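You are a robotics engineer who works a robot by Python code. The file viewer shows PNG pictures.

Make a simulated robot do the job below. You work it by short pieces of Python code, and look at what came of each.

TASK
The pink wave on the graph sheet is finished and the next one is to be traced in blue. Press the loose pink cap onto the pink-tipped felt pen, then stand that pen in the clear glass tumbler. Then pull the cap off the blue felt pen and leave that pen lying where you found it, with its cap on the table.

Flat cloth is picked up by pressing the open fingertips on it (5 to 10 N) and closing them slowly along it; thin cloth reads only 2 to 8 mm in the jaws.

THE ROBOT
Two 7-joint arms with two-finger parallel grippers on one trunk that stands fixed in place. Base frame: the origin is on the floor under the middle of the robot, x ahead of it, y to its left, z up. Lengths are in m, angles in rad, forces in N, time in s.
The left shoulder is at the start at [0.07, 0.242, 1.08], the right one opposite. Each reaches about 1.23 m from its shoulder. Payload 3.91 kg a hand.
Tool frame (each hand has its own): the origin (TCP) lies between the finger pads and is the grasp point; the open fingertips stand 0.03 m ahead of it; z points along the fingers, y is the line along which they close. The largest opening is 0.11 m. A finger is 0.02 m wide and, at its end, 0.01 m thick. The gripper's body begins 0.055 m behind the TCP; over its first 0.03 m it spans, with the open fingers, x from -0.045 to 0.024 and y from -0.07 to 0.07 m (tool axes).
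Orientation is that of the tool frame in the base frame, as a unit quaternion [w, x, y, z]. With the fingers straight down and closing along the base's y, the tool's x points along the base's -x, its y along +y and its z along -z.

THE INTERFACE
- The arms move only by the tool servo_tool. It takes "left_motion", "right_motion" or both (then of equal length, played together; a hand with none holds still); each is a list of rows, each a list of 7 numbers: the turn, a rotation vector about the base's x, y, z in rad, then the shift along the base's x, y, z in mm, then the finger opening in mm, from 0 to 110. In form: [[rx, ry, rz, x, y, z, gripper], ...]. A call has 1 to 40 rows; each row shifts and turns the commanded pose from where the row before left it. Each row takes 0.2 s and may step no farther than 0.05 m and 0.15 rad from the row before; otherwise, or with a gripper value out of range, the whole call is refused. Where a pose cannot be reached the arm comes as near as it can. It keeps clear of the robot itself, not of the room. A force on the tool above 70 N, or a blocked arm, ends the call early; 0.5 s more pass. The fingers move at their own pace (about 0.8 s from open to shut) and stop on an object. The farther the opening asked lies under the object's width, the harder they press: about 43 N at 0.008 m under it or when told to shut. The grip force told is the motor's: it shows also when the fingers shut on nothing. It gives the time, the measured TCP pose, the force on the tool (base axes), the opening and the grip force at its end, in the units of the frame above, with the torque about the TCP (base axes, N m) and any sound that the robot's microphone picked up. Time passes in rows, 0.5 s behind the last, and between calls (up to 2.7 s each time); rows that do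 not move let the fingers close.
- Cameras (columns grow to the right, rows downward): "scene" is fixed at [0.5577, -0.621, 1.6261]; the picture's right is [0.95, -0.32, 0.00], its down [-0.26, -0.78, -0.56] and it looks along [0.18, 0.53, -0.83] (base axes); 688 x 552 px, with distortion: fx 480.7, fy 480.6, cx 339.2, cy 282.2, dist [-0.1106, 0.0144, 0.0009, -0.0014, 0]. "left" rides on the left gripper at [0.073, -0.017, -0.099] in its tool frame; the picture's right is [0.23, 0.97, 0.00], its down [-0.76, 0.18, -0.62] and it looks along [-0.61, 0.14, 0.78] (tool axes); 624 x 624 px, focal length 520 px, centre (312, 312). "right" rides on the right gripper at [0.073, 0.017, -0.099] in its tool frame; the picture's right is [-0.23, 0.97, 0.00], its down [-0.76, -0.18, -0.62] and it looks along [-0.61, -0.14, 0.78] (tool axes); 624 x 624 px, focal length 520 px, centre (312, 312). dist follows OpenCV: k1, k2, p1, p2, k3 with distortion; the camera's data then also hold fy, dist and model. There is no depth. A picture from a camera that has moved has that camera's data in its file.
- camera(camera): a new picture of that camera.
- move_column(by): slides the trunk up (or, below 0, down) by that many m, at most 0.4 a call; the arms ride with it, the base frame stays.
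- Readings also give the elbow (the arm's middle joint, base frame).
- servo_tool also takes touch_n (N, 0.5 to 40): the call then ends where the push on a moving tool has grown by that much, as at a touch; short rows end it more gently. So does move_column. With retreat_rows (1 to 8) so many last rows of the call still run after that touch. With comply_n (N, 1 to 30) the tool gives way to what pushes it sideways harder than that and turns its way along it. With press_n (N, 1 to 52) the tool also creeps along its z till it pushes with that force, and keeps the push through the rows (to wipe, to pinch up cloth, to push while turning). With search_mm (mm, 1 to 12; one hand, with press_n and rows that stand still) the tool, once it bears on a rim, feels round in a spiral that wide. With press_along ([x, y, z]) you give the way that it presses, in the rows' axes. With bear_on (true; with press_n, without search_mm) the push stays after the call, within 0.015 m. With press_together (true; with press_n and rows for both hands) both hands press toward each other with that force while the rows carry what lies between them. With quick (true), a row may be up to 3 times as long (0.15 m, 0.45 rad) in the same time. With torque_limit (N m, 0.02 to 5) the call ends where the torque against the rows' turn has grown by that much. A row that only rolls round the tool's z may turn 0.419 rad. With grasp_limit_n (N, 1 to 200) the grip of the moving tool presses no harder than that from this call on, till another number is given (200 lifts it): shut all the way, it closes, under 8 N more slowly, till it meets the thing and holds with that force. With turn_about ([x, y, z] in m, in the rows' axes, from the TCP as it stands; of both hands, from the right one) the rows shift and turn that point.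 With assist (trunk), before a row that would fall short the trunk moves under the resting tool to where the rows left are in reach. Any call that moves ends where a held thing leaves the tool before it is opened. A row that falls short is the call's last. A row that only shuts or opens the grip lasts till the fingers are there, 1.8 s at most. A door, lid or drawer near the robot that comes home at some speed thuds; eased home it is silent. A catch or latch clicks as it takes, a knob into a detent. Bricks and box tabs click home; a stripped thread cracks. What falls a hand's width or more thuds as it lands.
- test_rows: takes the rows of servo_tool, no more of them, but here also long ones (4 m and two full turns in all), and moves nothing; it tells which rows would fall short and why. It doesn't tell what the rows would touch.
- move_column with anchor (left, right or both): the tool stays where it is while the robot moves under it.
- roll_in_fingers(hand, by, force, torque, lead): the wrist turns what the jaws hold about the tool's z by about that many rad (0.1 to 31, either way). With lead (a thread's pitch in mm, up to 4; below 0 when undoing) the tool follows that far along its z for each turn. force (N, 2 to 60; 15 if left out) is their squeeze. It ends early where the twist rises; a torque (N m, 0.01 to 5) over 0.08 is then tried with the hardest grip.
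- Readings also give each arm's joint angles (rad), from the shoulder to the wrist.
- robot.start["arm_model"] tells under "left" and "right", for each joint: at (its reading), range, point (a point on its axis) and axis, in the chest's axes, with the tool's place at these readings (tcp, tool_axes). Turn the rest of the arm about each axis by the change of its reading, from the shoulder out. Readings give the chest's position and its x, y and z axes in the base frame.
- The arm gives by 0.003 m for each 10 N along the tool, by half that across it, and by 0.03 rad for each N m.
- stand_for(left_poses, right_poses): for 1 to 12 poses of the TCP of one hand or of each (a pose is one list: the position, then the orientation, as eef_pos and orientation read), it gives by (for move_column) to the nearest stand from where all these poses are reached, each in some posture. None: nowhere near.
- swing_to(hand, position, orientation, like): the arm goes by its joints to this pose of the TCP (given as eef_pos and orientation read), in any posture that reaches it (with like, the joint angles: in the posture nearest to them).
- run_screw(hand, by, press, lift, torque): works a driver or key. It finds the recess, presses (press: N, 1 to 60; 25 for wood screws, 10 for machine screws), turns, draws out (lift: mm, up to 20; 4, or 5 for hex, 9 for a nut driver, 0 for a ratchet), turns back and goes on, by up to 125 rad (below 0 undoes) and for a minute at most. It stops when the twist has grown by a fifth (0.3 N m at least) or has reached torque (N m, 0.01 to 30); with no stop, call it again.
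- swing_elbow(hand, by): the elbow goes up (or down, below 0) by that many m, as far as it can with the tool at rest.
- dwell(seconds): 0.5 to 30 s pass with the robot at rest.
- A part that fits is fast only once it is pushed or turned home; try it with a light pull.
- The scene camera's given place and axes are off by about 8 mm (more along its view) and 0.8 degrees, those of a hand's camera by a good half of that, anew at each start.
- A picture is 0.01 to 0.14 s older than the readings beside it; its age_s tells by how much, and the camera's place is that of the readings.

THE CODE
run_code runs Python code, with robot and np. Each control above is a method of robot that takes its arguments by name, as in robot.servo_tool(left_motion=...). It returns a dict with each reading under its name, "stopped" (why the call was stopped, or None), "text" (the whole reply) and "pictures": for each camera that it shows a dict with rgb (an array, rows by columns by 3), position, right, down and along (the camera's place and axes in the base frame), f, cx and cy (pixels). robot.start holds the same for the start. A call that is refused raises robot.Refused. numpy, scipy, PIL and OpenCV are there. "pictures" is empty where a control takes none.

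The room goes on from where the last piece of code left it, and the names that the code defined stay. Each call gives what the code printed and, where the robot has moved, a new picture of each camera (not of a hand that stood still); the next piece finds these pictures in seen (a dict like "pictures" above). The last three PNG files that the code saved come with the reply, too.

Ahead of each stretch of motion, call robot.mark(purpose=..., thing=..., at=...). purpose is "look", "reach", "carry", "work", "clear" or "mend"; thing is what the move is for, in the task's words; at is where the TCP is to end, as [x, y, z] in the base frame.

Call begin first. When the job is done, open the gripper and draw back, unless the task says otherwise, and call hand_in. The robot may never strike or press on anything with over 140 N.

Request:
begin()

```text
The code runs in /workdir/runs/start0.
clock: 0.0
left_eef_pos: [0.8079, 0.0091, 1.0253]
left_orientation: [0.0, -0.001, 1.0, 0.001]
left_contact_force: [0.5, 0.6, -0.1]
left_torque: [0.03, 0.0, -0.02]
left_gripper_width: 0.1099
left_grip_force: 0.1
left_joint angles: [1.403, 0.377, -1.059, 1.606, 1.408, -2.016, 1.152]
left_elbow: [0.5811, 0.4121, 1.0136]
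right_eef_pos: [0.606, -0.5091, 0.9788]
right_orientation: [0.0, 0.0, 1.0, 0.0]
right_contact_force: [0.3, 0.0, -0.2]
right_torque: [-0.04, 0.02, -0.04]
right_gripper_width: 0.1101
right_grip_force: 0.1
right_joint angles: [-0.274, 1.977, 0.227, 2.072, 1.881, -1.325, 0.565]
right_elbow: [0.1689, -0.736, 1.2821]
trunk travel left (down, up): [-0.525, 0.415]
chest position: [0.0091, -0.0029, 1.0789]
chest axes: [[1.0, 0.0, -0.0088], [0.0, 1.0, 0.0033], [0.0088, -0.0033, 1.0]]
at 0 s; pictures: scene, right, left
```

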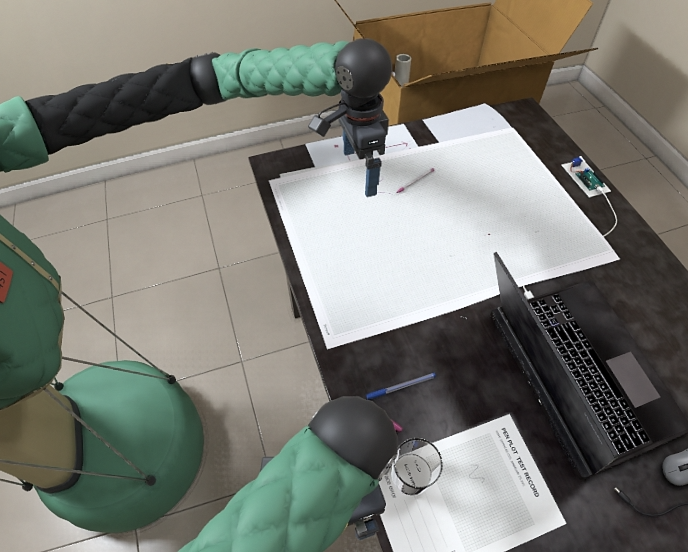

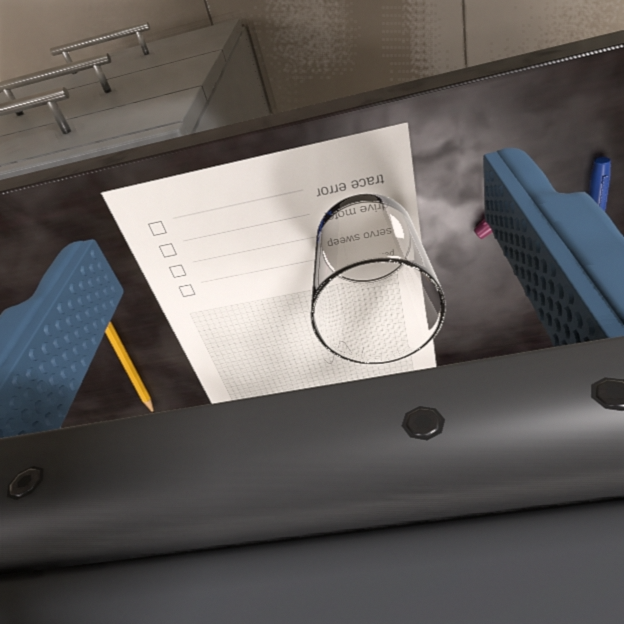

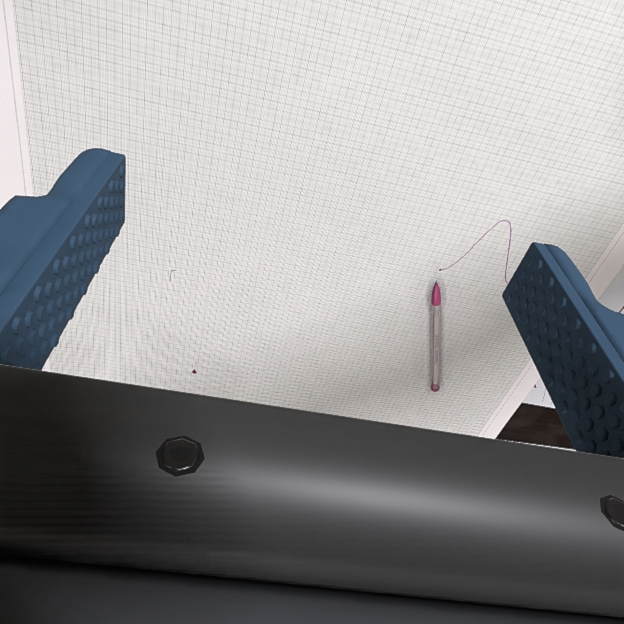

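```python
import numpy as np, cv2
from PIL import Image
S=robot.start
print(S.keys())
for k,v in S['pictures'].items():
    print(k,{a:(b if a!='rgb' else b.shape) for a,b in v.items()})
print(S['arm_model'])
def crop(p,box,s,name):
    im=Image.fromarray(p['rgb'].astype(np.uint8)).crop(box)
    im=im.resize((int(im.width*s),int(im.height*s)),Image.BICUBIC); im.save(name)
P0=S['pictures']
crop(P0['scene'],(330,340,490,520),6,'a.png')
crop(P0['scene'],(340,130,480,230),7,'b.png')
crop(P0['right'],(424,120,624,320),5,'c.png')
```

```text
dict_keys(['stopped', 'text', 'clock', 'left_eef_pos', 'left_orientation', 'left_contact_force', 'left_torque', 'left_gripper_width', 'left_grip_force', 'left_joint angles', 'left_elbow', 'right_eef_pos', 'right_orientation', 'right_contact_force', 'right_torque', 'right_gripper_width', 'right_grip_force', 'right_joint angles', 'right_elbow', 'trunk travel left (down, up)', 'chest position', 'chest axes', 'pictures', 'arm_model'])
scene {'position': array([ 0.5577, -0.621 ,  1.6261]), 'right': array([ 0.9485, -0.3167,  0.    ]), 'down': array([-0.2617, -0.7838, -0.5631]), 'along': array([ 0.1784,  0.5341, -0.8264]), 'f': 480.7, 'cx': 339.2, 'cy': 282.2, 'fy': 480.6, 'dist': array([-0.1106,  0.0144,  0.0009, -0.0014,  0.    ]), 'model': 'radial', 'age_s': 0.051, 'rgb': (552, 688, 3)}
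right {'position': array([ 0.5331, -0.4914,  1.0754]), 'right': array([2.278e-01, 9.737e-01, 6.000e-04]), 'down': array([ 0.7614, -0.1786,  0.6232]), 'along': array([ 0.6069, -0.1416, -0.7821]), 'f': 520.5, 'cx': 312.0, 'cy': 312.0, 'age_s': 0.042, 'rgb': (624, 624, 3)}
left {'position': array([ 0.7344, -0.0079,  1.1248]), 'right': array([-0.2278,  0.9737,  0.0013]), 'down': array([0.7624, 0.1776, 0.6223]), 'along': array([ 0.6057,  0.1427, -0.7828]), 'f': 520.5, 'cx': 312.0, 'cy': 312.0, 'age_s': 0.047, 'rgb': (624, 624, 3)}
{'left': {'at': [1.40412, 0.37664, -1.05994, 1.6064, 1.40883, -2.01498, 1.15192], 'range': [[-1.15192, 2.96706], [-0.40143, 2.56563], [-2.56563, 2.56563], [0.03491, 2.51327], [-2.86234, 2.86234], [-2.00713, 2.00713], [-3.00197, 3.00197]], 'point': [[0.0605, 0.1594, 0.0008], [0.0605, 0.2461, 0.0005], [0.2095, 0.3056, -0.0235], [0.5717, 0.4146, -0.0631], [0.664, 0.2958, 0.0023], [0.7864, 0.0167, 0.1517], [0.7873, 0.0164, 0.0967]], 'axis': [[0.0, -1.0, 0.0033], [0.1573, 0.0032, 0.9876], [-0.9184, -0.3673, 0.1475], [0.0404, -0.4576, -0.8882], [-0.3608, 0.8223, -0.4401], [-0.9131, -0.4076, -0.013], [-0.0166, 0.0052, 0.9998]], 'slides': [False, False, False, False, False, False, False], 'tcp': [0.7896, 0.0157, -0.0383], 'tool_axes': [[-0.9999, -0.001, -0.0166], [-0.0009, 1.0, -0.0052], [0.0166, -0.0052, -0.9998]]}, 'right': {'at': [-0.27332, 1.97728, 0.22742, 2.07223, 1.88146, -1.32418, 0.56618], 'range': [[-1.15192, 2.96706], [-0.40143, 2.56563], [-2.56563, 2.56563], [0.03491, 2.51327], [-2.86234, 2.86234], [-2.00713, 2.00713], [-3.00197, 3.00197]], 'point': [[0.0605, -0.1523, 0.0018], [0.0605, -0.2389, 0.0021], [0.0772, -0.3878, 0.0645], [0.1533, -0.7317, 0.208], [0.3057, -0.6771, 0.1823], [0.5849, -0.501, 0.1031], [0.5859, -0.5013, 0.0482]], 'axis': [[0.0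, -1.0, 0.0033], [-0.9652, 0.0009, 0.2614], [0.1033, -0.9173, 0.3846], [0.0163, 0.3882, 0.9214], [0.8224, 0.5189, -0.2332], [0.5364, -0.8438, 0.0143], [0.0172, -0.006, -0.9998]], 'slides': [False, False, False, False, False, False, False], 'tcp': [0.5882, -0.5021, -0.0868], 'tool_axes': [[-0.9999, -0.0002, -0.0172], [-0.0001, 1.0, -0.006], [0.0172, -0.006, -0.9998]]}}
at 0 s; pictures: a.png, b.png, c.png
```

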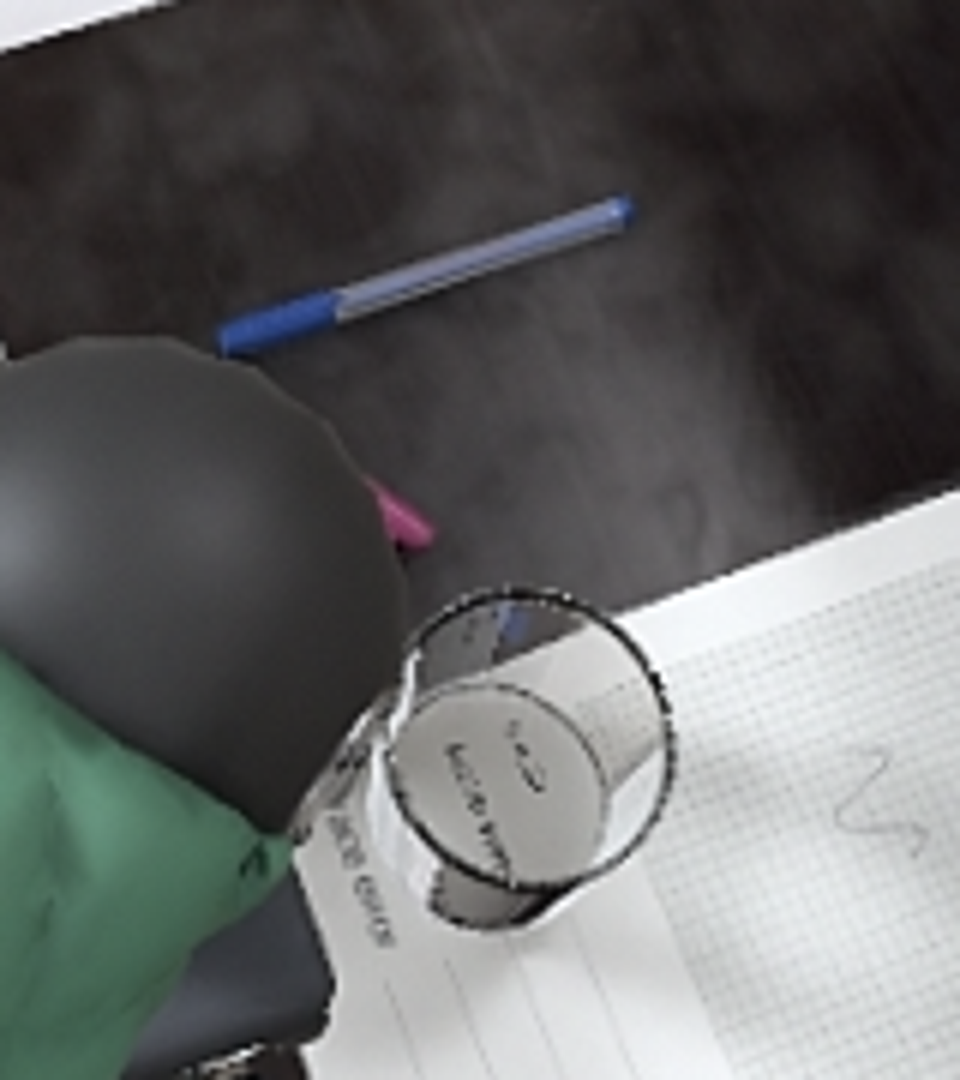

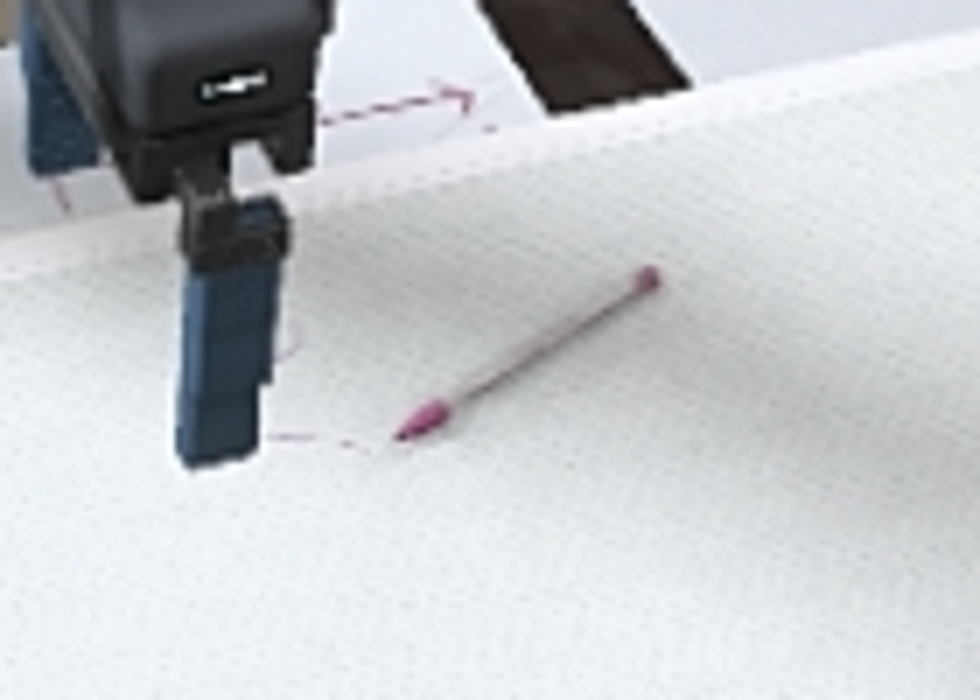

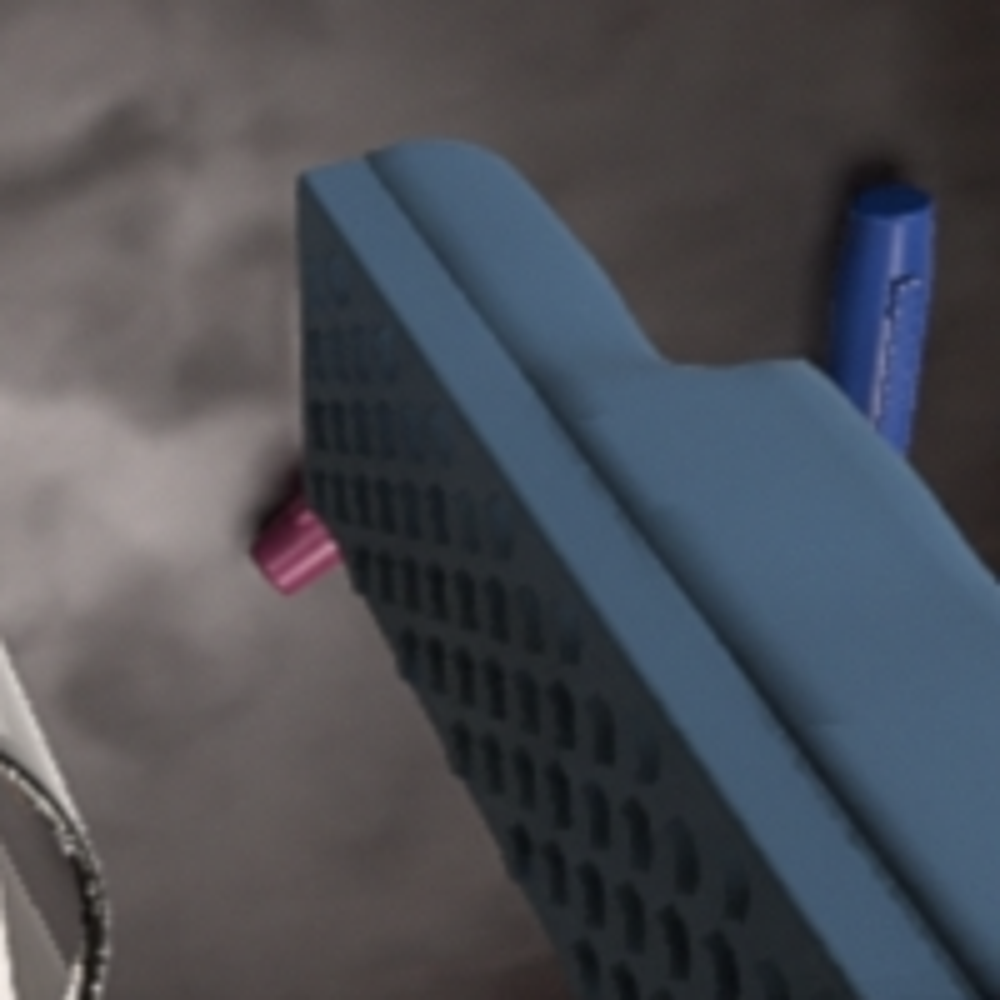

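```python
from scipy.spatial.transform import Rotation as Rot
np.set_printoptions(precision=4,suppress=True,linewidth=160)
def ray(p,u,v):
    if 'dist' in p and p.get('dist') is not None:
        K=np.array([[p['f'],0,p['cx']],[0,p.get('fy',p['f']),p['cy']],[0,0,1]])
        x,y=cv2.undistortPoints(np.array([[[u,v]]],float),K,np.array(p['dist']))[0,0]
    else:
        x,y=(u-p['cx'])/p['f'],(v-p['cy'])/p['f']
    d=x*p['right']+y*p['down']+p['along']
    return np.array(p['position']),d/np.linalg.norm(d)
def proj(p,X):
    d=np.array(X)-p['position']
    c=np.array([d@p['right'],d@p['down'],d@p['along']])
    if 'dist' in p and p.get('dist') is not None:
        K=np.array([[p['f'],0,p['cx']],[0,p.get('fy',p['f']),p['cy']],[0,0,1]])
        return cv2.projectPoints(c[None],np.zeros(3),np.zeros(3),K,np.array(p['dist']))[0][0,0]
    return np.array([p['cx']+p['f']*c[0]/c[2],p['cy']+p['f']*c[1]/c[2]])
def onz(p,u,v,z):
    o,d=ray(p,u,v); return o+d*(z-o[2])/d[2]
def tri(*obs):
    A=np.zeros((3,3));b=np.zeros(3);rs=[]
    for p,u,v in obs:
        o,d=ray(p,u,v);M=np.eye(3)-np.outer(d,d);A+=M;b+=M@o;rs.append((o,M))
    X=np.linalg.solve(A,b)
    return X,[round(float(np.linalg.norm(M@(X-o))),4) for o,M in rs]
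sc,L,R=P0['scene'],P0['left'],P0['right']
print('pink tip',tri((sc,340+395/7-.5,130+438/7-.5),(L,436.5,281)))
print('pink end',tri((sc,340+655/7-.5,130+275/7-.5),(L,435,390)))
print('dot',tri((sc,489,234.5),(L,194,371)))
print('blue cap end',tri((sc,330+222/6-.5,340+342/6-.5),(R,424+893/5-.5,120+200/5-.5)))
print('pink cap end',tri((sc,330+428/6-.5,340+537/6-.5),(R,424+270/5-.5,120+570/5-.5)))
print('glass rim centre',tri((sc,330+530/6,340+740/6),(R,378,311)))
print('glass base',tri((sc,330+495/6,340+805/6),(R,364,240)))
crop(L,(380,240,500,420),6,'a.png')
crop(R,(280,170,480,390),5,'b.png')
Image.fromarray(sc['rgb']).resize((1376,1104),Image.BICUBIC).save('c.png')
```

```text
pink tip (array([0.9686, 0.1603, 0.7506]), [0.0029, 0.0029])
pink end (array([1.0982, 0.2105, 0.7505]), [0.0017, 0.0017])
dot (array([ 1.1304, -0.0378,  0.7484]), [0.0023, 0.0023])
blue cap end (array([ 0.7198, -0.318 ,  0.7206]), [0.0064, 0.0064])
pink cap end (array([ 0.7527, -0.4074,  0.7378]), [0.0087, 0.0087])
glass rim centre (array([ 0.7366, -0.4903,  0.8286]), [0.0073, 0.0073])
glass base (array([ 0.737 , -0.4912,  0.7456]), [0.0087, 0.0087])
at 0 s; pictures: a.png, b.png, c.png
```

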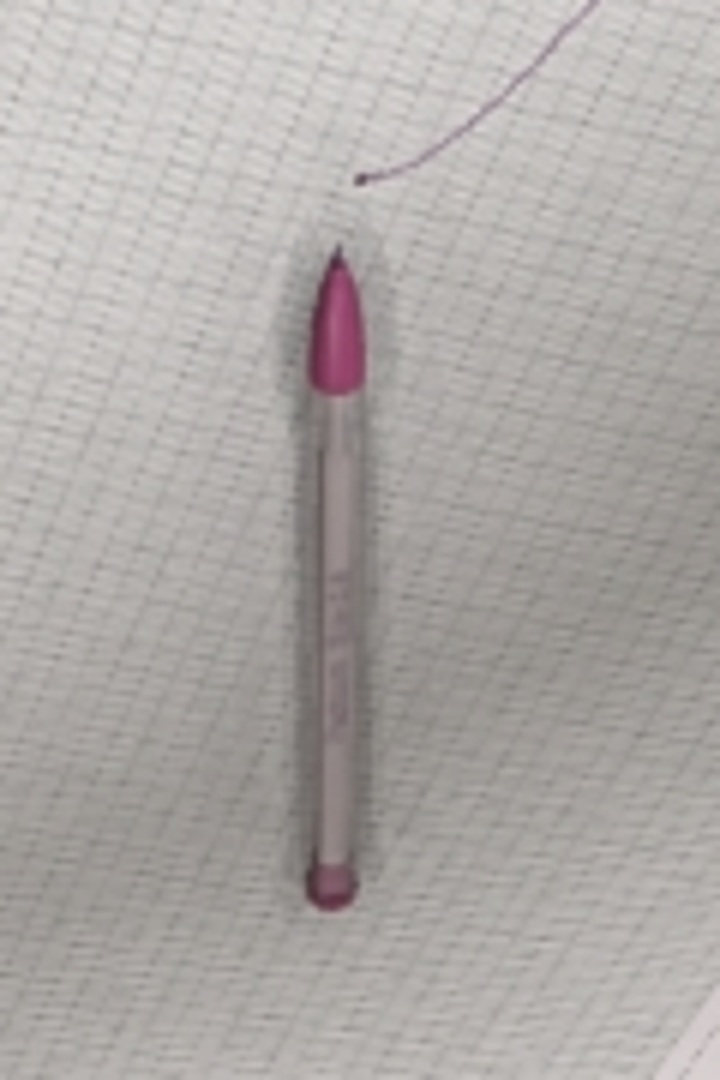

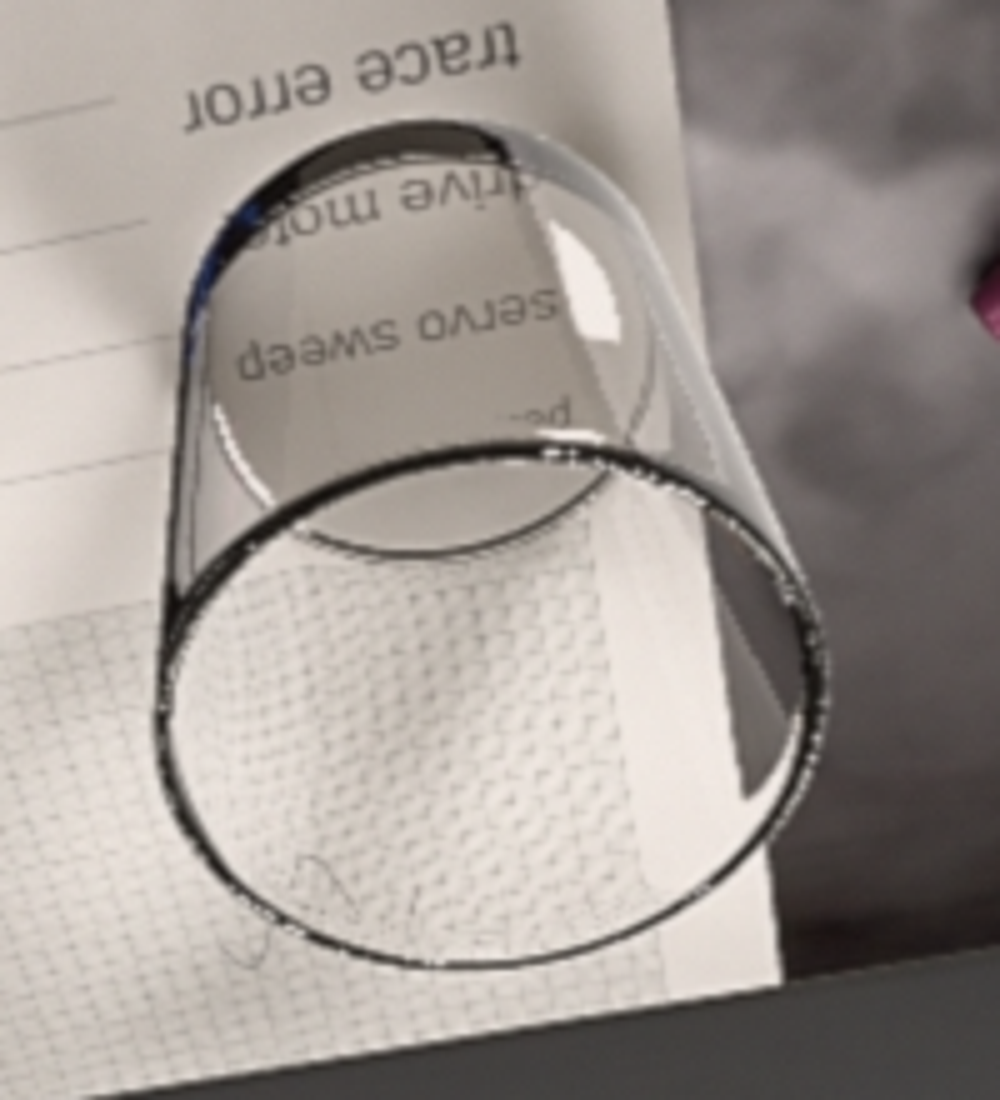

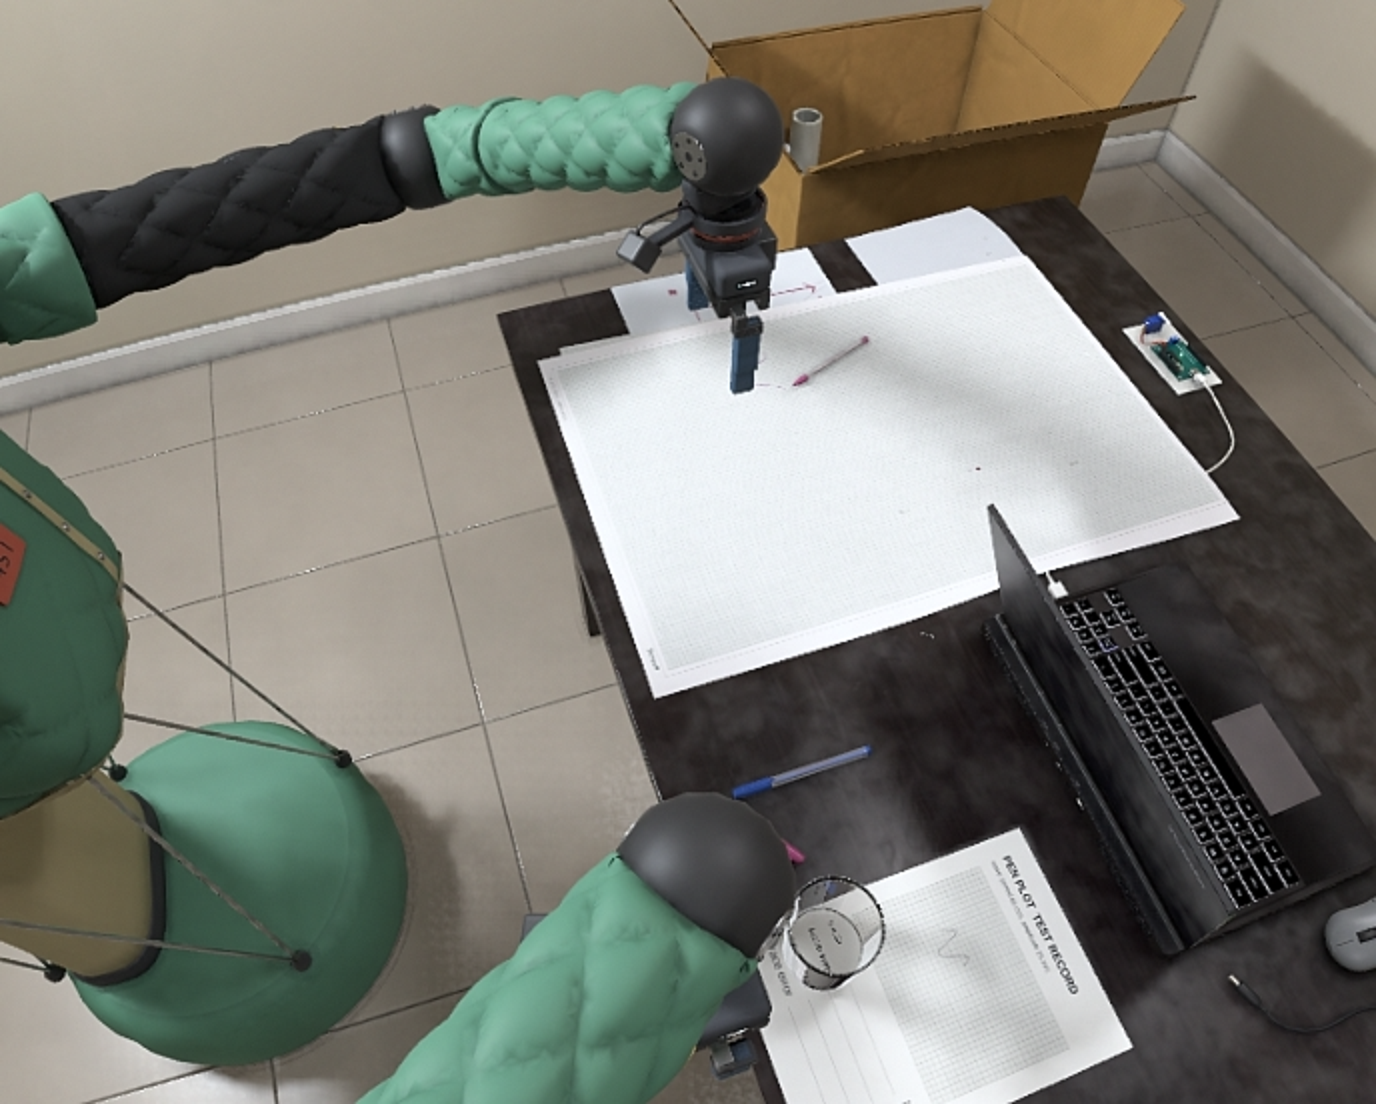

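```python
ZT=0.745
for n,(u,v) in dict(tableedge1=(250,157),tableedge2=(330,400),hingeL=(492,312),hingeR=(587,476),lapfrontL=(590,283),blue0=(366.5,396.5),blue1=(435,374.5),bluecapmouth=(385.3,390.5),cap0=(401,429),cap1=(391.5,421.3),sheet=(327,348),sheet2=(619,259)).items():
    print(n,onz(sc,u,v,ZT))
for z in (0.9,0.95,1.0): print('screen top',z,onz(sc,495,253,z))
# glass rim in right cam
rimR=np.array([(160,715),(175,630),(250,545),(400,467),(550,447),(680,485),(780,570),(825,680),(790,800),(700,895),(570,955),(450,966),(300,930),(200,845)])/5+np.array([280,170])-.5
rimS=np.array([(385,750),(410,655),(515,590),(600,615),(660,680),(675,750),(640,840),(570,885),(480,880),(415,830)])/6+np.array([330,340])-.5
def circ(P):
    A=np.c_[2*P[:,:2],np.ones(len(P))];s=np.linalg.lstsq(A,(P[:,:2]**2).sum(1),rcond=None)[0]
    r=np.sqrt(s[2]+s[0]**2+s[1]**2);return s[:2],r,np.std(np.linalg.norm(P[:,:2]-s[:2],axis=1))
for z in (0.82,0.83,0.84,0.85):
    print(z,circ(np.array([onz(R,u,v,z) for u,v in rimR])),circ(np.array([onz(sc,u,v,z) for u,v in rimS])))
baseR=np.array([(190,310),(240,210),(330,140),(430,120),(540,140),(630,205)])/5+np.array([280,170])-.5
for z in (0.735,0.745): print('base',z,circ(np.array([onz(R,u,v,z) for u,v in baseR])))
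for z in (0.74,0.75): print('R cap',onz(R,424+270/5-.5,120+570/5-.5,z),'blue',onz(R,424+893/5-.5,120+200/5-.5,z), 'paper corner',onz(R,408,123,z-.005))
crop(sc,(290,30,420,210),6,'a.png')
crop(sc,(470,230,688,500),4,'b.png')
```

```text
tableedge1 [0.648  0.4188 0.745 ]
tableedge2 [ 0.645  -0.3043  0.745 ]
hingeL [ 1.0357 -0.2294  0.745 ]
hingeR [ 1.0398 -0.5965  0.745 ]
lapfrontL [ 1.2926 -0.2354  0.745 ]
blue0 [ 0.7136 -0.3199  0.745 ]
blue1 [ 0.8577 -0.3209  0.745 ]
bluecapmouth [ 0.7523 -0.3202  0.745 ]
cap0 [ 0.7524 -0.4003  0.745 ]
cap1 [ 0.7411 -0.3809  0.745 ]
sheet [ 0.6732 -0.1972  0.745 ]
sheet2 [ 1.4056 -0.1998  0.745 ]
screen top 0.9 [ 1.022  -0.1823  0.9   ]
screen top 0.95 [ 0.99   -0.2125  0.95  ]
screen top 1.0 [ 0.9581 -0.2427  1.    ]
0.82 (array([ 0.7431, -0.4982]), np.float64(0.04165826252374262), np.float64(0.0003426337244057031)) (array([ 0.7408, -0.4802]), np.float64(0.04020002670701581), np.float64(0.000629951184170376))
0.83 (array([ 0.7349, -0.4979]), np.float64(0.04002716375616414), np.float64(0.00032921815179780386)) (array([ 0.7386, -0.4819]), np.float64(0.03970132894362284), np.float64(0.0006221363822330445))
0.84 (array([ 0.7266, -0.4977]), np.float64(0.038396064988596997), np.float64(0.0003158025791898996)) (array([ 0.7363, -0.4836]), np.float64(0.039202631180222644), np.float64(0.0006143215802956576))
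0.85 (array([ 0.7184, -0.4974]), np.float64(0.03676496622102609), np.float64(0.0003023870065820045)) (array([ 0.734 , -0.4854]), np.float64(0.03870393341682821), np.float64(0.0006065067783582933))
base 0.735 (array([ 0.7366, -0.4982]), np.float64(0.03577554772021505), np.float64(0.00021788240639000338))
base 0.745 (array([ 0.7306, -0.498 ]), np.float64(0.034724562182020975), np.float64(0.00021148163064414697))
R cap [ 0.7493 -0.4168  0.74  ] blue [ 0.7107 -0.3337  0.74  ] paper corner [ 0.6588 -0.4567  0.735 ]
R cap [ 0.7428 -0.419   0.75  ] blue [ 0.7055 -0.3384  0.75  ] paper corner [ 0.6551 -0.4577  0.745 ]
at 0 s; pictures: a.png, b.png
```

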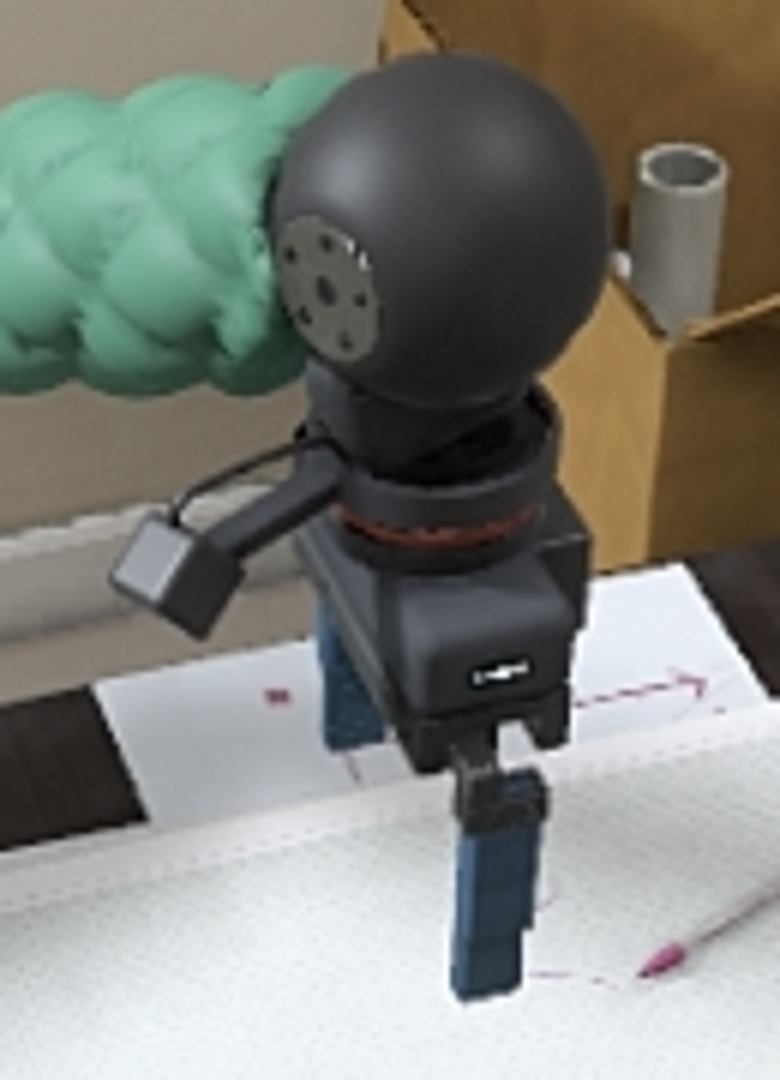

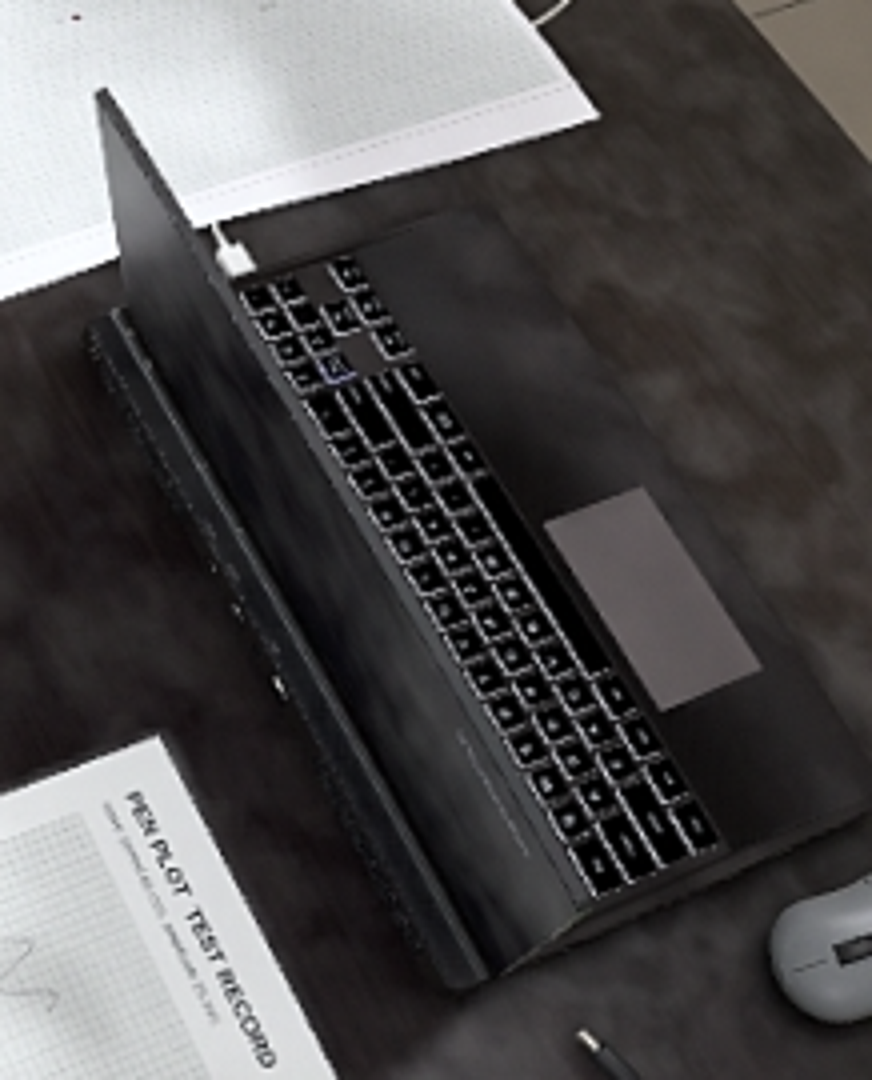

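```python
from scipy.spatial.transform import Slerp
def q2R(q): return Rot.from_quat([q[1],q[2],q[3],q[0]])
def R2q(r): x,y,z,w=r.as_quat(); return [w,x,y,z]
DOWN=Rot.from_matrix(np.diag([-1.,1,-1]))
def Rz(d): return Rot.from_euler('z',d,degrees=True)
def Ry(d): return Rot.from_euler('y',d,degrees=True)
def Rx(d): return Rot.from_euler('x',d,degrees=True)
def ori(yaw,lean=0,roll=0):
    # lean>0: the hand leans to its camera side (fingers point forward); roll about the base-like x
    return Rz(yaw)*Rx(roll)*Ry(-lean)*DOWN
last=S
def pose(h,r=None):
    r=r or last
    return np.array(r[h+'_eef_pos']),q2R(r[h+'_orientation'])
cmd={h:[*pose(h),110.] for h in ('left','right')}
def ease(t): return t*t*(3-2*t)
def trap(t,a=0.25):
    v=1/(1-a)
    return np.where(t<a,v*t*t/(2*a),np.where(t>1-a,1-v*(1-t)**2/(2*a),v*(t-a/2)))
def bez(P,s):
    P=[np.array(p,float) for p in P]
    while len(P)>1: P=[(1-s)*a+s*b for a,b in zip(P[:-1],P[1:])]
    return P[0]
def path(h,p1,R1=None,g1=None,n=10,via=(),rs=(0,1),gs=(0,.7),start=None,prof=trap):
    p0,R0,g0=start or cmd[h]
    R1=R0 if R1 is None else R1; g1=g0 if g1 is None else g1
    rv=(R1*R0.inv()).as_rotvec(); out=[]
    for i in range(1,n+1):
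        t=i/n; s=float(prof(np.array(t)))
        sr=float(prof(np.array(np.clip((t-rs[0])/(rs[1]-rs[0]),0,1))))
        sg=np.clip((t-gs[0])/(gs[1]-gs[0]),0,1)
        out.append([bez([p0,*via,p1],s),Rot.from_rotvec(rv*sr)*R0,g0+(g1-g0)*sg])
    return out
def rows(h,ps,start=None):
    p,Rr,g=start or cmd[h]; out=[]
    for p1,R1,g1 in ps:
        out.append([*map(float,(R1*Rr.inv()).as_rotvec()),*map(float,(p1-p)*1000),float(g1)]); p,Rr=p1,R1
    return out
def mx(rw):
    a=np.array(rw); return round(np.linalg.norm(a[:,:3],axis=1).max(),3),round(np.linalg.norm(a[:,3:6],axis=1).max(),1)
def show(r):
    print('t',r['clock'],'stopped',r['stopped'])
    for h in ('left','right'):
        if h+'_eef_pos' in r:
            p,Rr=pose(h,r)
            print(h,p,'dpos mm',np.round((p-cmd[h][0])*1000,1),'drot deg',np.round(np.degrees((Rr*cmd[h][1].inv()).as_rotvec()),2),'F',r[h+'_contact_force'],'T',r[h+'_torque'],'w',r[h+'_gripper_width'],'gf',r[h+'_grip_force'],'q',r[h+'_joint angles'],'elb',r[h+'_elbow'])
    for l in r['text'].split('\n'):
        if not l.startswith(('left_','right_','clock','chest','trunk')): print('  |',l)
def go(left=None,right=None,**kw):
    global last
    a={}
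    if left: a['left_motion']=rows('left',left)
    if right: a['right_motion']=rows('right',right)
    r=robot.servo_tool(**a,**kw); last={**last,**r}
    if left: cmd['left']=list(left[-1])
    if right: cmd['right']=list(right[-1])
    show(r); return r
def test(left=None,right=None):
    a={}
    if left: a['left_motion']=rows('left',left); print('L max',mx(a['left_motion']))
    if right: a['right_motion']=rows('right',right); print('R max',mx(a['right_motion']))
    r=robot.test_rows(**a); print(r['text']); return r
hL=np.array([0.991,0.168,0.865]); hR=np.array([0.724,-0.385,0.875])
pl=path('left',hL,ori(21),50,n=12,via=[(0.94,0.13,0.97)])
pr=path('right',hR,ori(-60),50,n=12,via=[(0.69,-0.40,0.97)])
test(pl,pr)
# later poses
M=np.array([0.80,-0.12,0.90])
RLm=ori(90); RRm=Ry(-90)*ori(-90)
print(RLm.as_matrix().round(2),RRm.as_matrix().round(2))
for D in (0.09,0.05):
    tl=[[M+np.array([0,D/2+.05,0.025]),RLm,12],[M+np.array([0,D/2,0.025]),RLm,12]]
    tr=[[M+np.array([-0.025,-D/2-.05,0]),RRm,12],[M+np.array([-0.025,-D/2,0]),RRm,12]]
    test(tl,tr)
```

```text
L max (np.float64(0.041), np.float64(37.1))
R max (np.float64(0.116), np.float64(26.2))
every row is in reach
[[-0. -1.  0.]
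 [-1.  0.  0.]
 [-0.  0. -1.]] [[ 0.  0.  1.]
 [ 1.  0.  0.]
 [-0.  1. -0.]]
L max (np.float64(1.569), np.float64(106.2))
R max (np.float64(2.094), np.float64(348.2))
right hand would fall short: row 1, 2 (row 1: joint 2, 5 at its end (1 is at the shoulder); short by 0.051 m and 0.314 rad; another posture of the arm reaches the last pose; with assist the robot looks for a place from which the rows are in reach)
L max (np.float64(1.569), np.float64(114.2))
R max (np.float64(2.094), np.float64(365.3))
right hand would fall short: row 1, 2 (row 1: joint 2, 5 at its end (1 is at the shoulder); short by 0.071 m and 0.401 rad; another posture of the arm reaches the last pose; with assist the robot looks for a place from which the rows are in reach)
at 0 s; pictures: scene
```

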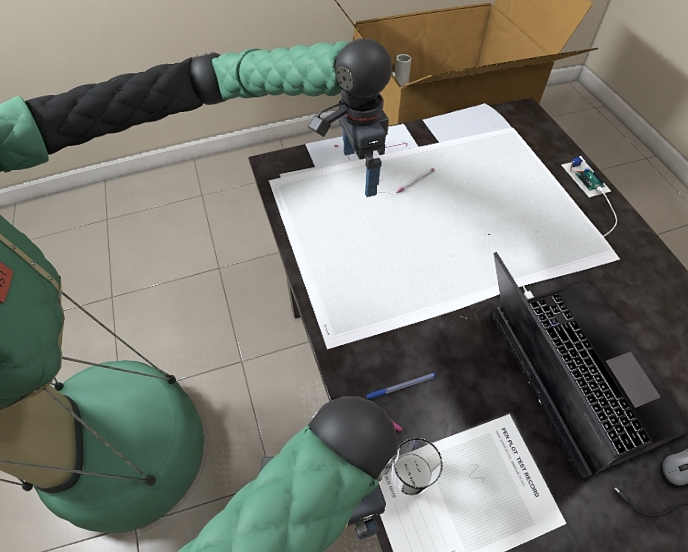

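```python
from scipy.optimize import least_squares
AM=S['arm_model']; CH=np.array(S['chest position'])
def fk(h,q):
    m=AM[h]; Rr=np.eye(3); t=np.zeros(3); pts=[]
    for i in range(7):
        a=np.array(m['axis'][i]);a/=np.linalg.norm(a);p=np.array(m['point'][i])
        pts.append(Rr@p+t)
        Ri=cv2.Rodrigues(a*(q[i]-m['at'][i]))[0]
        t=Rr@(p-Ri@p)+t; Rr=Rr@Ri
    return Rr@np.array(m['tcp'])+t, Rr@np.array(m['tool_axes']).T, np.array(pts)
OFF={}
for h in ('left','right'):
    p,Rr,_=fk(h,S[h+'_joint angles']); P,RR=pose(h,S)
    Rc=RR.as_matrix()@Rr.T; OFF[h]=(Rc,P-Rc@p)
def FK(h,q):
    p,Rr,pts=fk(h,q);Rc,t=OFF[h]; return Rc@p+t,Rc@Rr,pts@Rc.T+t
def jac(h,q):
    p,Rr,_=FK(h,q);J=np.zeros((6,7))
    for i in range(7):
        d=np.array(q,float);d[i]+=1e-5;p2,R2,_=FK(h,d)
        J[:3,i]=(p2-p)/1e-5;J[3:,i]=cv2.Rodrigues(R2@Rr.T)[0].ravel()/1e-5 if False else Rot.from_matrix(R2@Rr.T).as_rotvec()/1e-5
    return p,Rr,J
def follow(h,q,p1,R1,n=12):
    q=np.array(q,float);p0,R0,_=FK(h,q);R0=Rot.from_matrix(R0);rv=(R1*R0.inv()).as_rotvec();rg=np.array(AM[h]['range']);tot=0;mm=9;m6=9
    for i in range(1,n+1):
        pt=p0+(p1-p0)*i/n;Rt=Rot.from_rotvec(rv*i/n)*R0;qq=q.copy()
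        for k in range(3):
            p,Rr,J=jac(h,q);e=np.r_[pt-p,(Rt*Rot.from_matrix(Rr).inv()).as_rotvec()]
            W=np.diag([.3,.3,.3,.3,1,1,1]);q=q+W@J.T@np.linalg.solve(J@W@J.T+1e-6*np.eye(6),e)
        tot+=np.abs(q-qq).max();mm=min(mm,(q-rg[:,0]).min(),(rg[:,1]-q).min());m6=min(m6,abs(q[5]))
    return q,tot,mm,m6
qL,*x=follow('left',S['left_joint angles'],np.array([1.024,0.182,0.776]),ori(21));print(qL,x,FK('left',qL)[2][3])
qR,*x=follow('right',S['right_joint angles'],np.array([0.735,-0.40,0.776]),ori(-60));print(qR,x,FK('right',qR)[2][3])
def meet(M,psi,el,rl,rho,D=0.06):
    # u: pen's axis toward its tip ; el: tip raised ; rl: roll of left about u
    RL=ori(psi,-el); u=RL.apply([1,0,0]); RL=Rot.from_rotvec(u*np.radians(rl))*RL
    RR=Rot.from_rotvec(u*np.radians(-rho))*RL*Rz(180)
    return M-u*D/2-0.025*RL.apply([0,0,1]),RL,M+u*D/2-0.025*RR.apply([0,0,1]),RR
res=[]
import time;t0=time.time()
for M in ([0.85,-0.05,0.9],[0.85,-0.15,0.9]):
  for psi in (60,90,120):
    for el in (0,30):
      for rl,rho in ((0,90),(20,90),(45,90),(70,90),(90,90),(0,-90),(-20,-90),(-45,-90),(-70,-90),(-90,-90)):
        a,A,b,B=meet(np.array(M),psi,el,rl,rho)
        q1,t1,m1,s1=follow('left',qL,a,A,8);q2,t2,m2,s2=follow('right',qR,b,B,8)
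        res.append((round(min(m1,m2),2),round(t1,2),round(t2,2),round(s1,2),round(s2,2),M,psi,el,rl,rho,A.apply([0,0,1]).round(2),B.apply([0,0,1]).round(2),q1.round(2),q2.round(2)))
res.sort(key=lambda r:-r[0])
for r in res[:25]: print(*r)
print(time.time()-t0)
```

```text
[ 1.2711  0.3711 -1.1419  0.9791  1.1613 -1.6585  0.8942] [np.float64(0.6279822050364194), np.float64(0.015025846593233139), np.float64(1.658475335468285)] [0.5761 0.4036 0.937 ]
[-0.8945  2.4131  0.3508  1.8601  1.9623 -0.7949  1.7069] [np.float64(1.1418844455370025), np.float64(0.15253276628838508), np.float64(0.7948825973942695)] [ 0.4246 -0.5973  1.3054]
-0.08 1.94 1.3 1.58 0.56 [0.85, -0.15, 0.9] 120 30 -45 -90 [-0.44 -0.66 -0.61] [ 0.79  0.05 -0.61] [ 1.17  0.25 -0.98  1.27  1.91 -1.58  2.83] [-0.85  2.64  0.56  2.02  0.66 -0.73  2.88]
-0.14 2.25 1.35 1.79 0.31 [0.85, -0.05, 0.9] 120 0 -45 -90 [-0.61 -0.35 -0.71] [ 0.61  0.35 -0.71] [ 1.24  0.27 -0.98  1.17  1.89 -2.    3.14] [-0.91  2.68  0.63  1.91  0.91 -0.36  3.03]
-0.16 2.27 1.22 1.79 0.25 [0.85, -0.15, 0.9] 120 0 -45 -90 [-0.61 -0.35 -0.71] [ 0.61  0.35 -0.71] [ 1.27  0.12 -1.    1.07  1.85 -1.96  3.16] [-0.86  2.54  0.54  1.93  0.98 -0.28  2.83]
-0.17 2.16 2.05 1.44 0.45 [0.85, -0.15, 0.9] 120 30 -20 -90 [-0.06 -0.58 -0.81] [ 0.9   0.32 -0.3 ] [ 1.18  0.31 -1.01  1.51  1.51 -1.44  3.05] [-1.04  2.4   0.69  2.07 -0.09 -0.75  3.17]
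-0.19 2.3 0.36 1.37 0.82 [0.85, -0.15, 0.9] 120 0 90 90 [0.87 0.5  0.  ] [-0. -0. -1.] [ 1.06  0.09 -1.33  1.65 -0.6  -1.96  2.92] [-0.93  2.75  0.62  1.57  2.27 -1.02  1.73]
-0.2 1.58 0.81 1.01 0.85 [0.85, -0.15, 0.9] 60 0 70 90 [ 0.81 -0.47 -0.34] [-0.3   0.17 -0.94] [ 1.01  0.4  -1.09  1.88  0.27 -1.01  2.43] [-0.95  2.77  0.56  1.48  2.66 -1.2   2.52]
-0.2 2.22 0.55 1.15 0.81 [0.85, -0.15, 0.9] 90 0 90 90 [ 1. -0. -0.] [ 0.  0. -1.] [ 0.94  0.27 -1.2   1.85 -0.51 -1.39  2.84] [-0.89  2.76  0.58  1.61  2.29 -0.99  2.25]
-0.22 2.09 1.95 1.46 0.46 [0.85, -0.05, 0.9] 120 30 -20 -90 [-0.06 -0.58 -0.81] [ 0.9   0.32 -0.3 ] [ 1.16  0.46 -0.98  1.58  1.58 -1.46  2.99] [-1.06  2.6   0.72  2.04  0.01 -0.87  3.22]
-0.22 1.39 1.02 1.33 0.9 [0.85, -0.15, 0.9] 60 0 45 90 [ 0.61 -0.35 -0.71] [-0.61  0.35 -0.71] [ 1.17  0.35 -1.11  1.78  0.72 -1.34  2.29] [-1.1   2.78  0.56  1.25  2.97 -1.56  2.36]
-0.22 1.95 1.07 0.74 0.81 [0.85, -0.15, 0.9] 60 0 90 90 [ 0.87 -0.5   0.  ] [ 0.  0. -1.] [ 0.83  0.38 -1.01  1.88 -0.19 -0.74  2.58] [-0.86  2.78  0.54  1.66  2.33 -0.95  2.77]
-0.25 1.89 1.3 1.63 0.58 [0.85, -0.05, 0.9] 120 30 -45 -90 [-0.44 -0.66 -0.61] [ 0.79  0.05 -0.61] [ 1.16  0.39 -0.96  1.34  1.97 -1.63  2.79] [-0.88  2.81  0.63  1.98  0.75 -0.79  2.95]
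-0.25 1.96 0.61 1.32 0.86 [0.85, -0.15, 0.9] 90 0 70 90 [ 0.94 -0.   -0.34] [-0.34  0.   -0.94] [ 1.07  0.27 -1.2   1.86 -0.06 -1.56  2.79] [-1.    2.82  0.6   1.39  2.54 -1.35  2.07]
-0.25 2.28 0.25 1.83 0.63 [0.85, -0.15, 0.9] 120 0 -70 -90 [-0.81 -0.47 -0.34] [ 0.3   0.17 -0.94] [ 1.22  0.07 -0.96  0.88  2.19 -2.01  3.17] [-0.86  2.66  0.58  1.76  2.04 -0.63  1.9 ]
-0.26 1.81 0.71 1.8 0.74 [0.85, -0.15, 0.9] 120 30 -70 -90 [-0.73 -0.62 -0.3 ] [ 0.53 -0.24 -0.81] [ 1.17  0.14 -0.97  0.98  2.23 -1.82  2.7 ] [-0.81  2.82  0.55  1.87  1.42 -0.84  2.42]
-0.28 2.28 0.39 1.83 0.63 [0.85, -0.05, 0.9] 120 0 -70 -90 [-0.81 -0.47 -0.34] [ 0.3   0.17 -0.94] [ 1.2   0.22 -0.96  0.99  2.24 -2.06  3.18] [-0.9   2.79  0.65  1.73  2.03 -0.63  2.04]
-0.29 1.47 1.45 1.77 0.68 [0.85, -0.15, 0.9] 90 30 -45 -90 [-0.71 -0.35 -0.61] [ 0.71 -0.35 -0.61] [ 1.28  0.07 -1.01  0.9   1.93 -2.02  2.36] [-0.83  2.85  0.54  1.98  1.03 -1.05  3.15]
-0.3 2.13 0.61 1.47 0.86 [0.85, -0.15, 0.9] 120 0 70 90 [ 0.81  0.47 -0.34] [-0.3  -0.17 -0.94] [ 1.14  0.09 -1.28  1.68 -0.16 -2.04  3.02] [-1.02  2.87  0.63  1.36  2.38 -1.4   1.64]
-0.31 1.52 0.9 0.94 0.85 [0.85, -0.05, 0.9] 60 0 70 90 [ 0.81 -0.47 -0.34] [-0.3   0.17 -0.94] [ 0.98  0.57 -1.04  1.96  0.36 -0.94  2.38] [-0.99  2.88  0.63  1.45  2.7  -1.18  2.61]
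-0.31 2.29 0.48 1.35 0.81 [0.85, -0.05, 0.9] 120 0 90 90 [0.87 0.5  0.  ] [-0. -0. -1.] [ 1.02  0.27 -1.28  1.81 -0.59 -1.92  2.9 ] [-0.97  2.88  0.69  1.53  2.29 -1.03  1.83]
-0.32 1.33 1.06 1.3 0.9 [0.85, -0.05, 0.9] 60 0 45 90 [ 0.61 -0.35 -0.71] [-0.61  0.35 -0.71] [ 1.14  0.52 -1.06  1.86  0.79 -1.3   2.22] [-1.12  2.89  0.63  1.23  3.02 -1.52  2.44]
-0.32 2.18 0.64 1.1 0.81 [0.85, -0.05, 0.9] 90 0 90 90 [ 1. -0. -0.] [ 0.  0. -1.] [ 0.9   0.44 -1.14  1.97 -0.47 -1.32  2.84] [-0.93  2.88  0.65  1.57  2.33 -0.99  2.35]
-0.34 1.93 1.16 0.65 0.8 [0.85, -0.05, 0.9] 60 0 90 90 [ 0.87 -0.5   0.  ] [ 0.  0. -1.] [ 0.79  0.54 -0.94  1.95 -0.1  -0.65  2.56] [-0.89  2.91  0.61  1.61  2.36 -0.95  2.87]
-0.34 1.87 1.02 1.5 0.91 [0.85, -0.15, 0.9] 90 0 45 90 [ 0.71 -0.   -0.71] [-0.71  0.   -0.71] [ 1.19  0.25 -1.16  1.77  0.47 -1.7   2.76] [-1.16  2.91  0.58  1.11  2.74 -1.81  1.97]
-0.35 1.87 0.56 1.84 0.81 [0.85, -0.15, 0.9] 120 30 -90 -90 [-0.87 -0.5  -0.  ] [ 0.25 -0.43 -0.87] [ 1.16  0.02 -0.94  0.73  2.44 -2.06  2.68] [-0.87  2.91  0.58  1.69  1.8  -1.12  2.16]
-0.37 1.92 0.67 1.28 0.85 [0.85, -0.05, 0.9] 90 0 70 90 [ 0.94 -0.   -0.34] [-0.34  0.   -0.94] [ 1.03  0.44 -1.15  1.98 -0.01 -1.5   2.77] [-1.03  2.93  0.66  1.35  2.58 -1.34  2.16]
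36.91321396827698
at 0 s; pictures: none, as the robot has not moved
```

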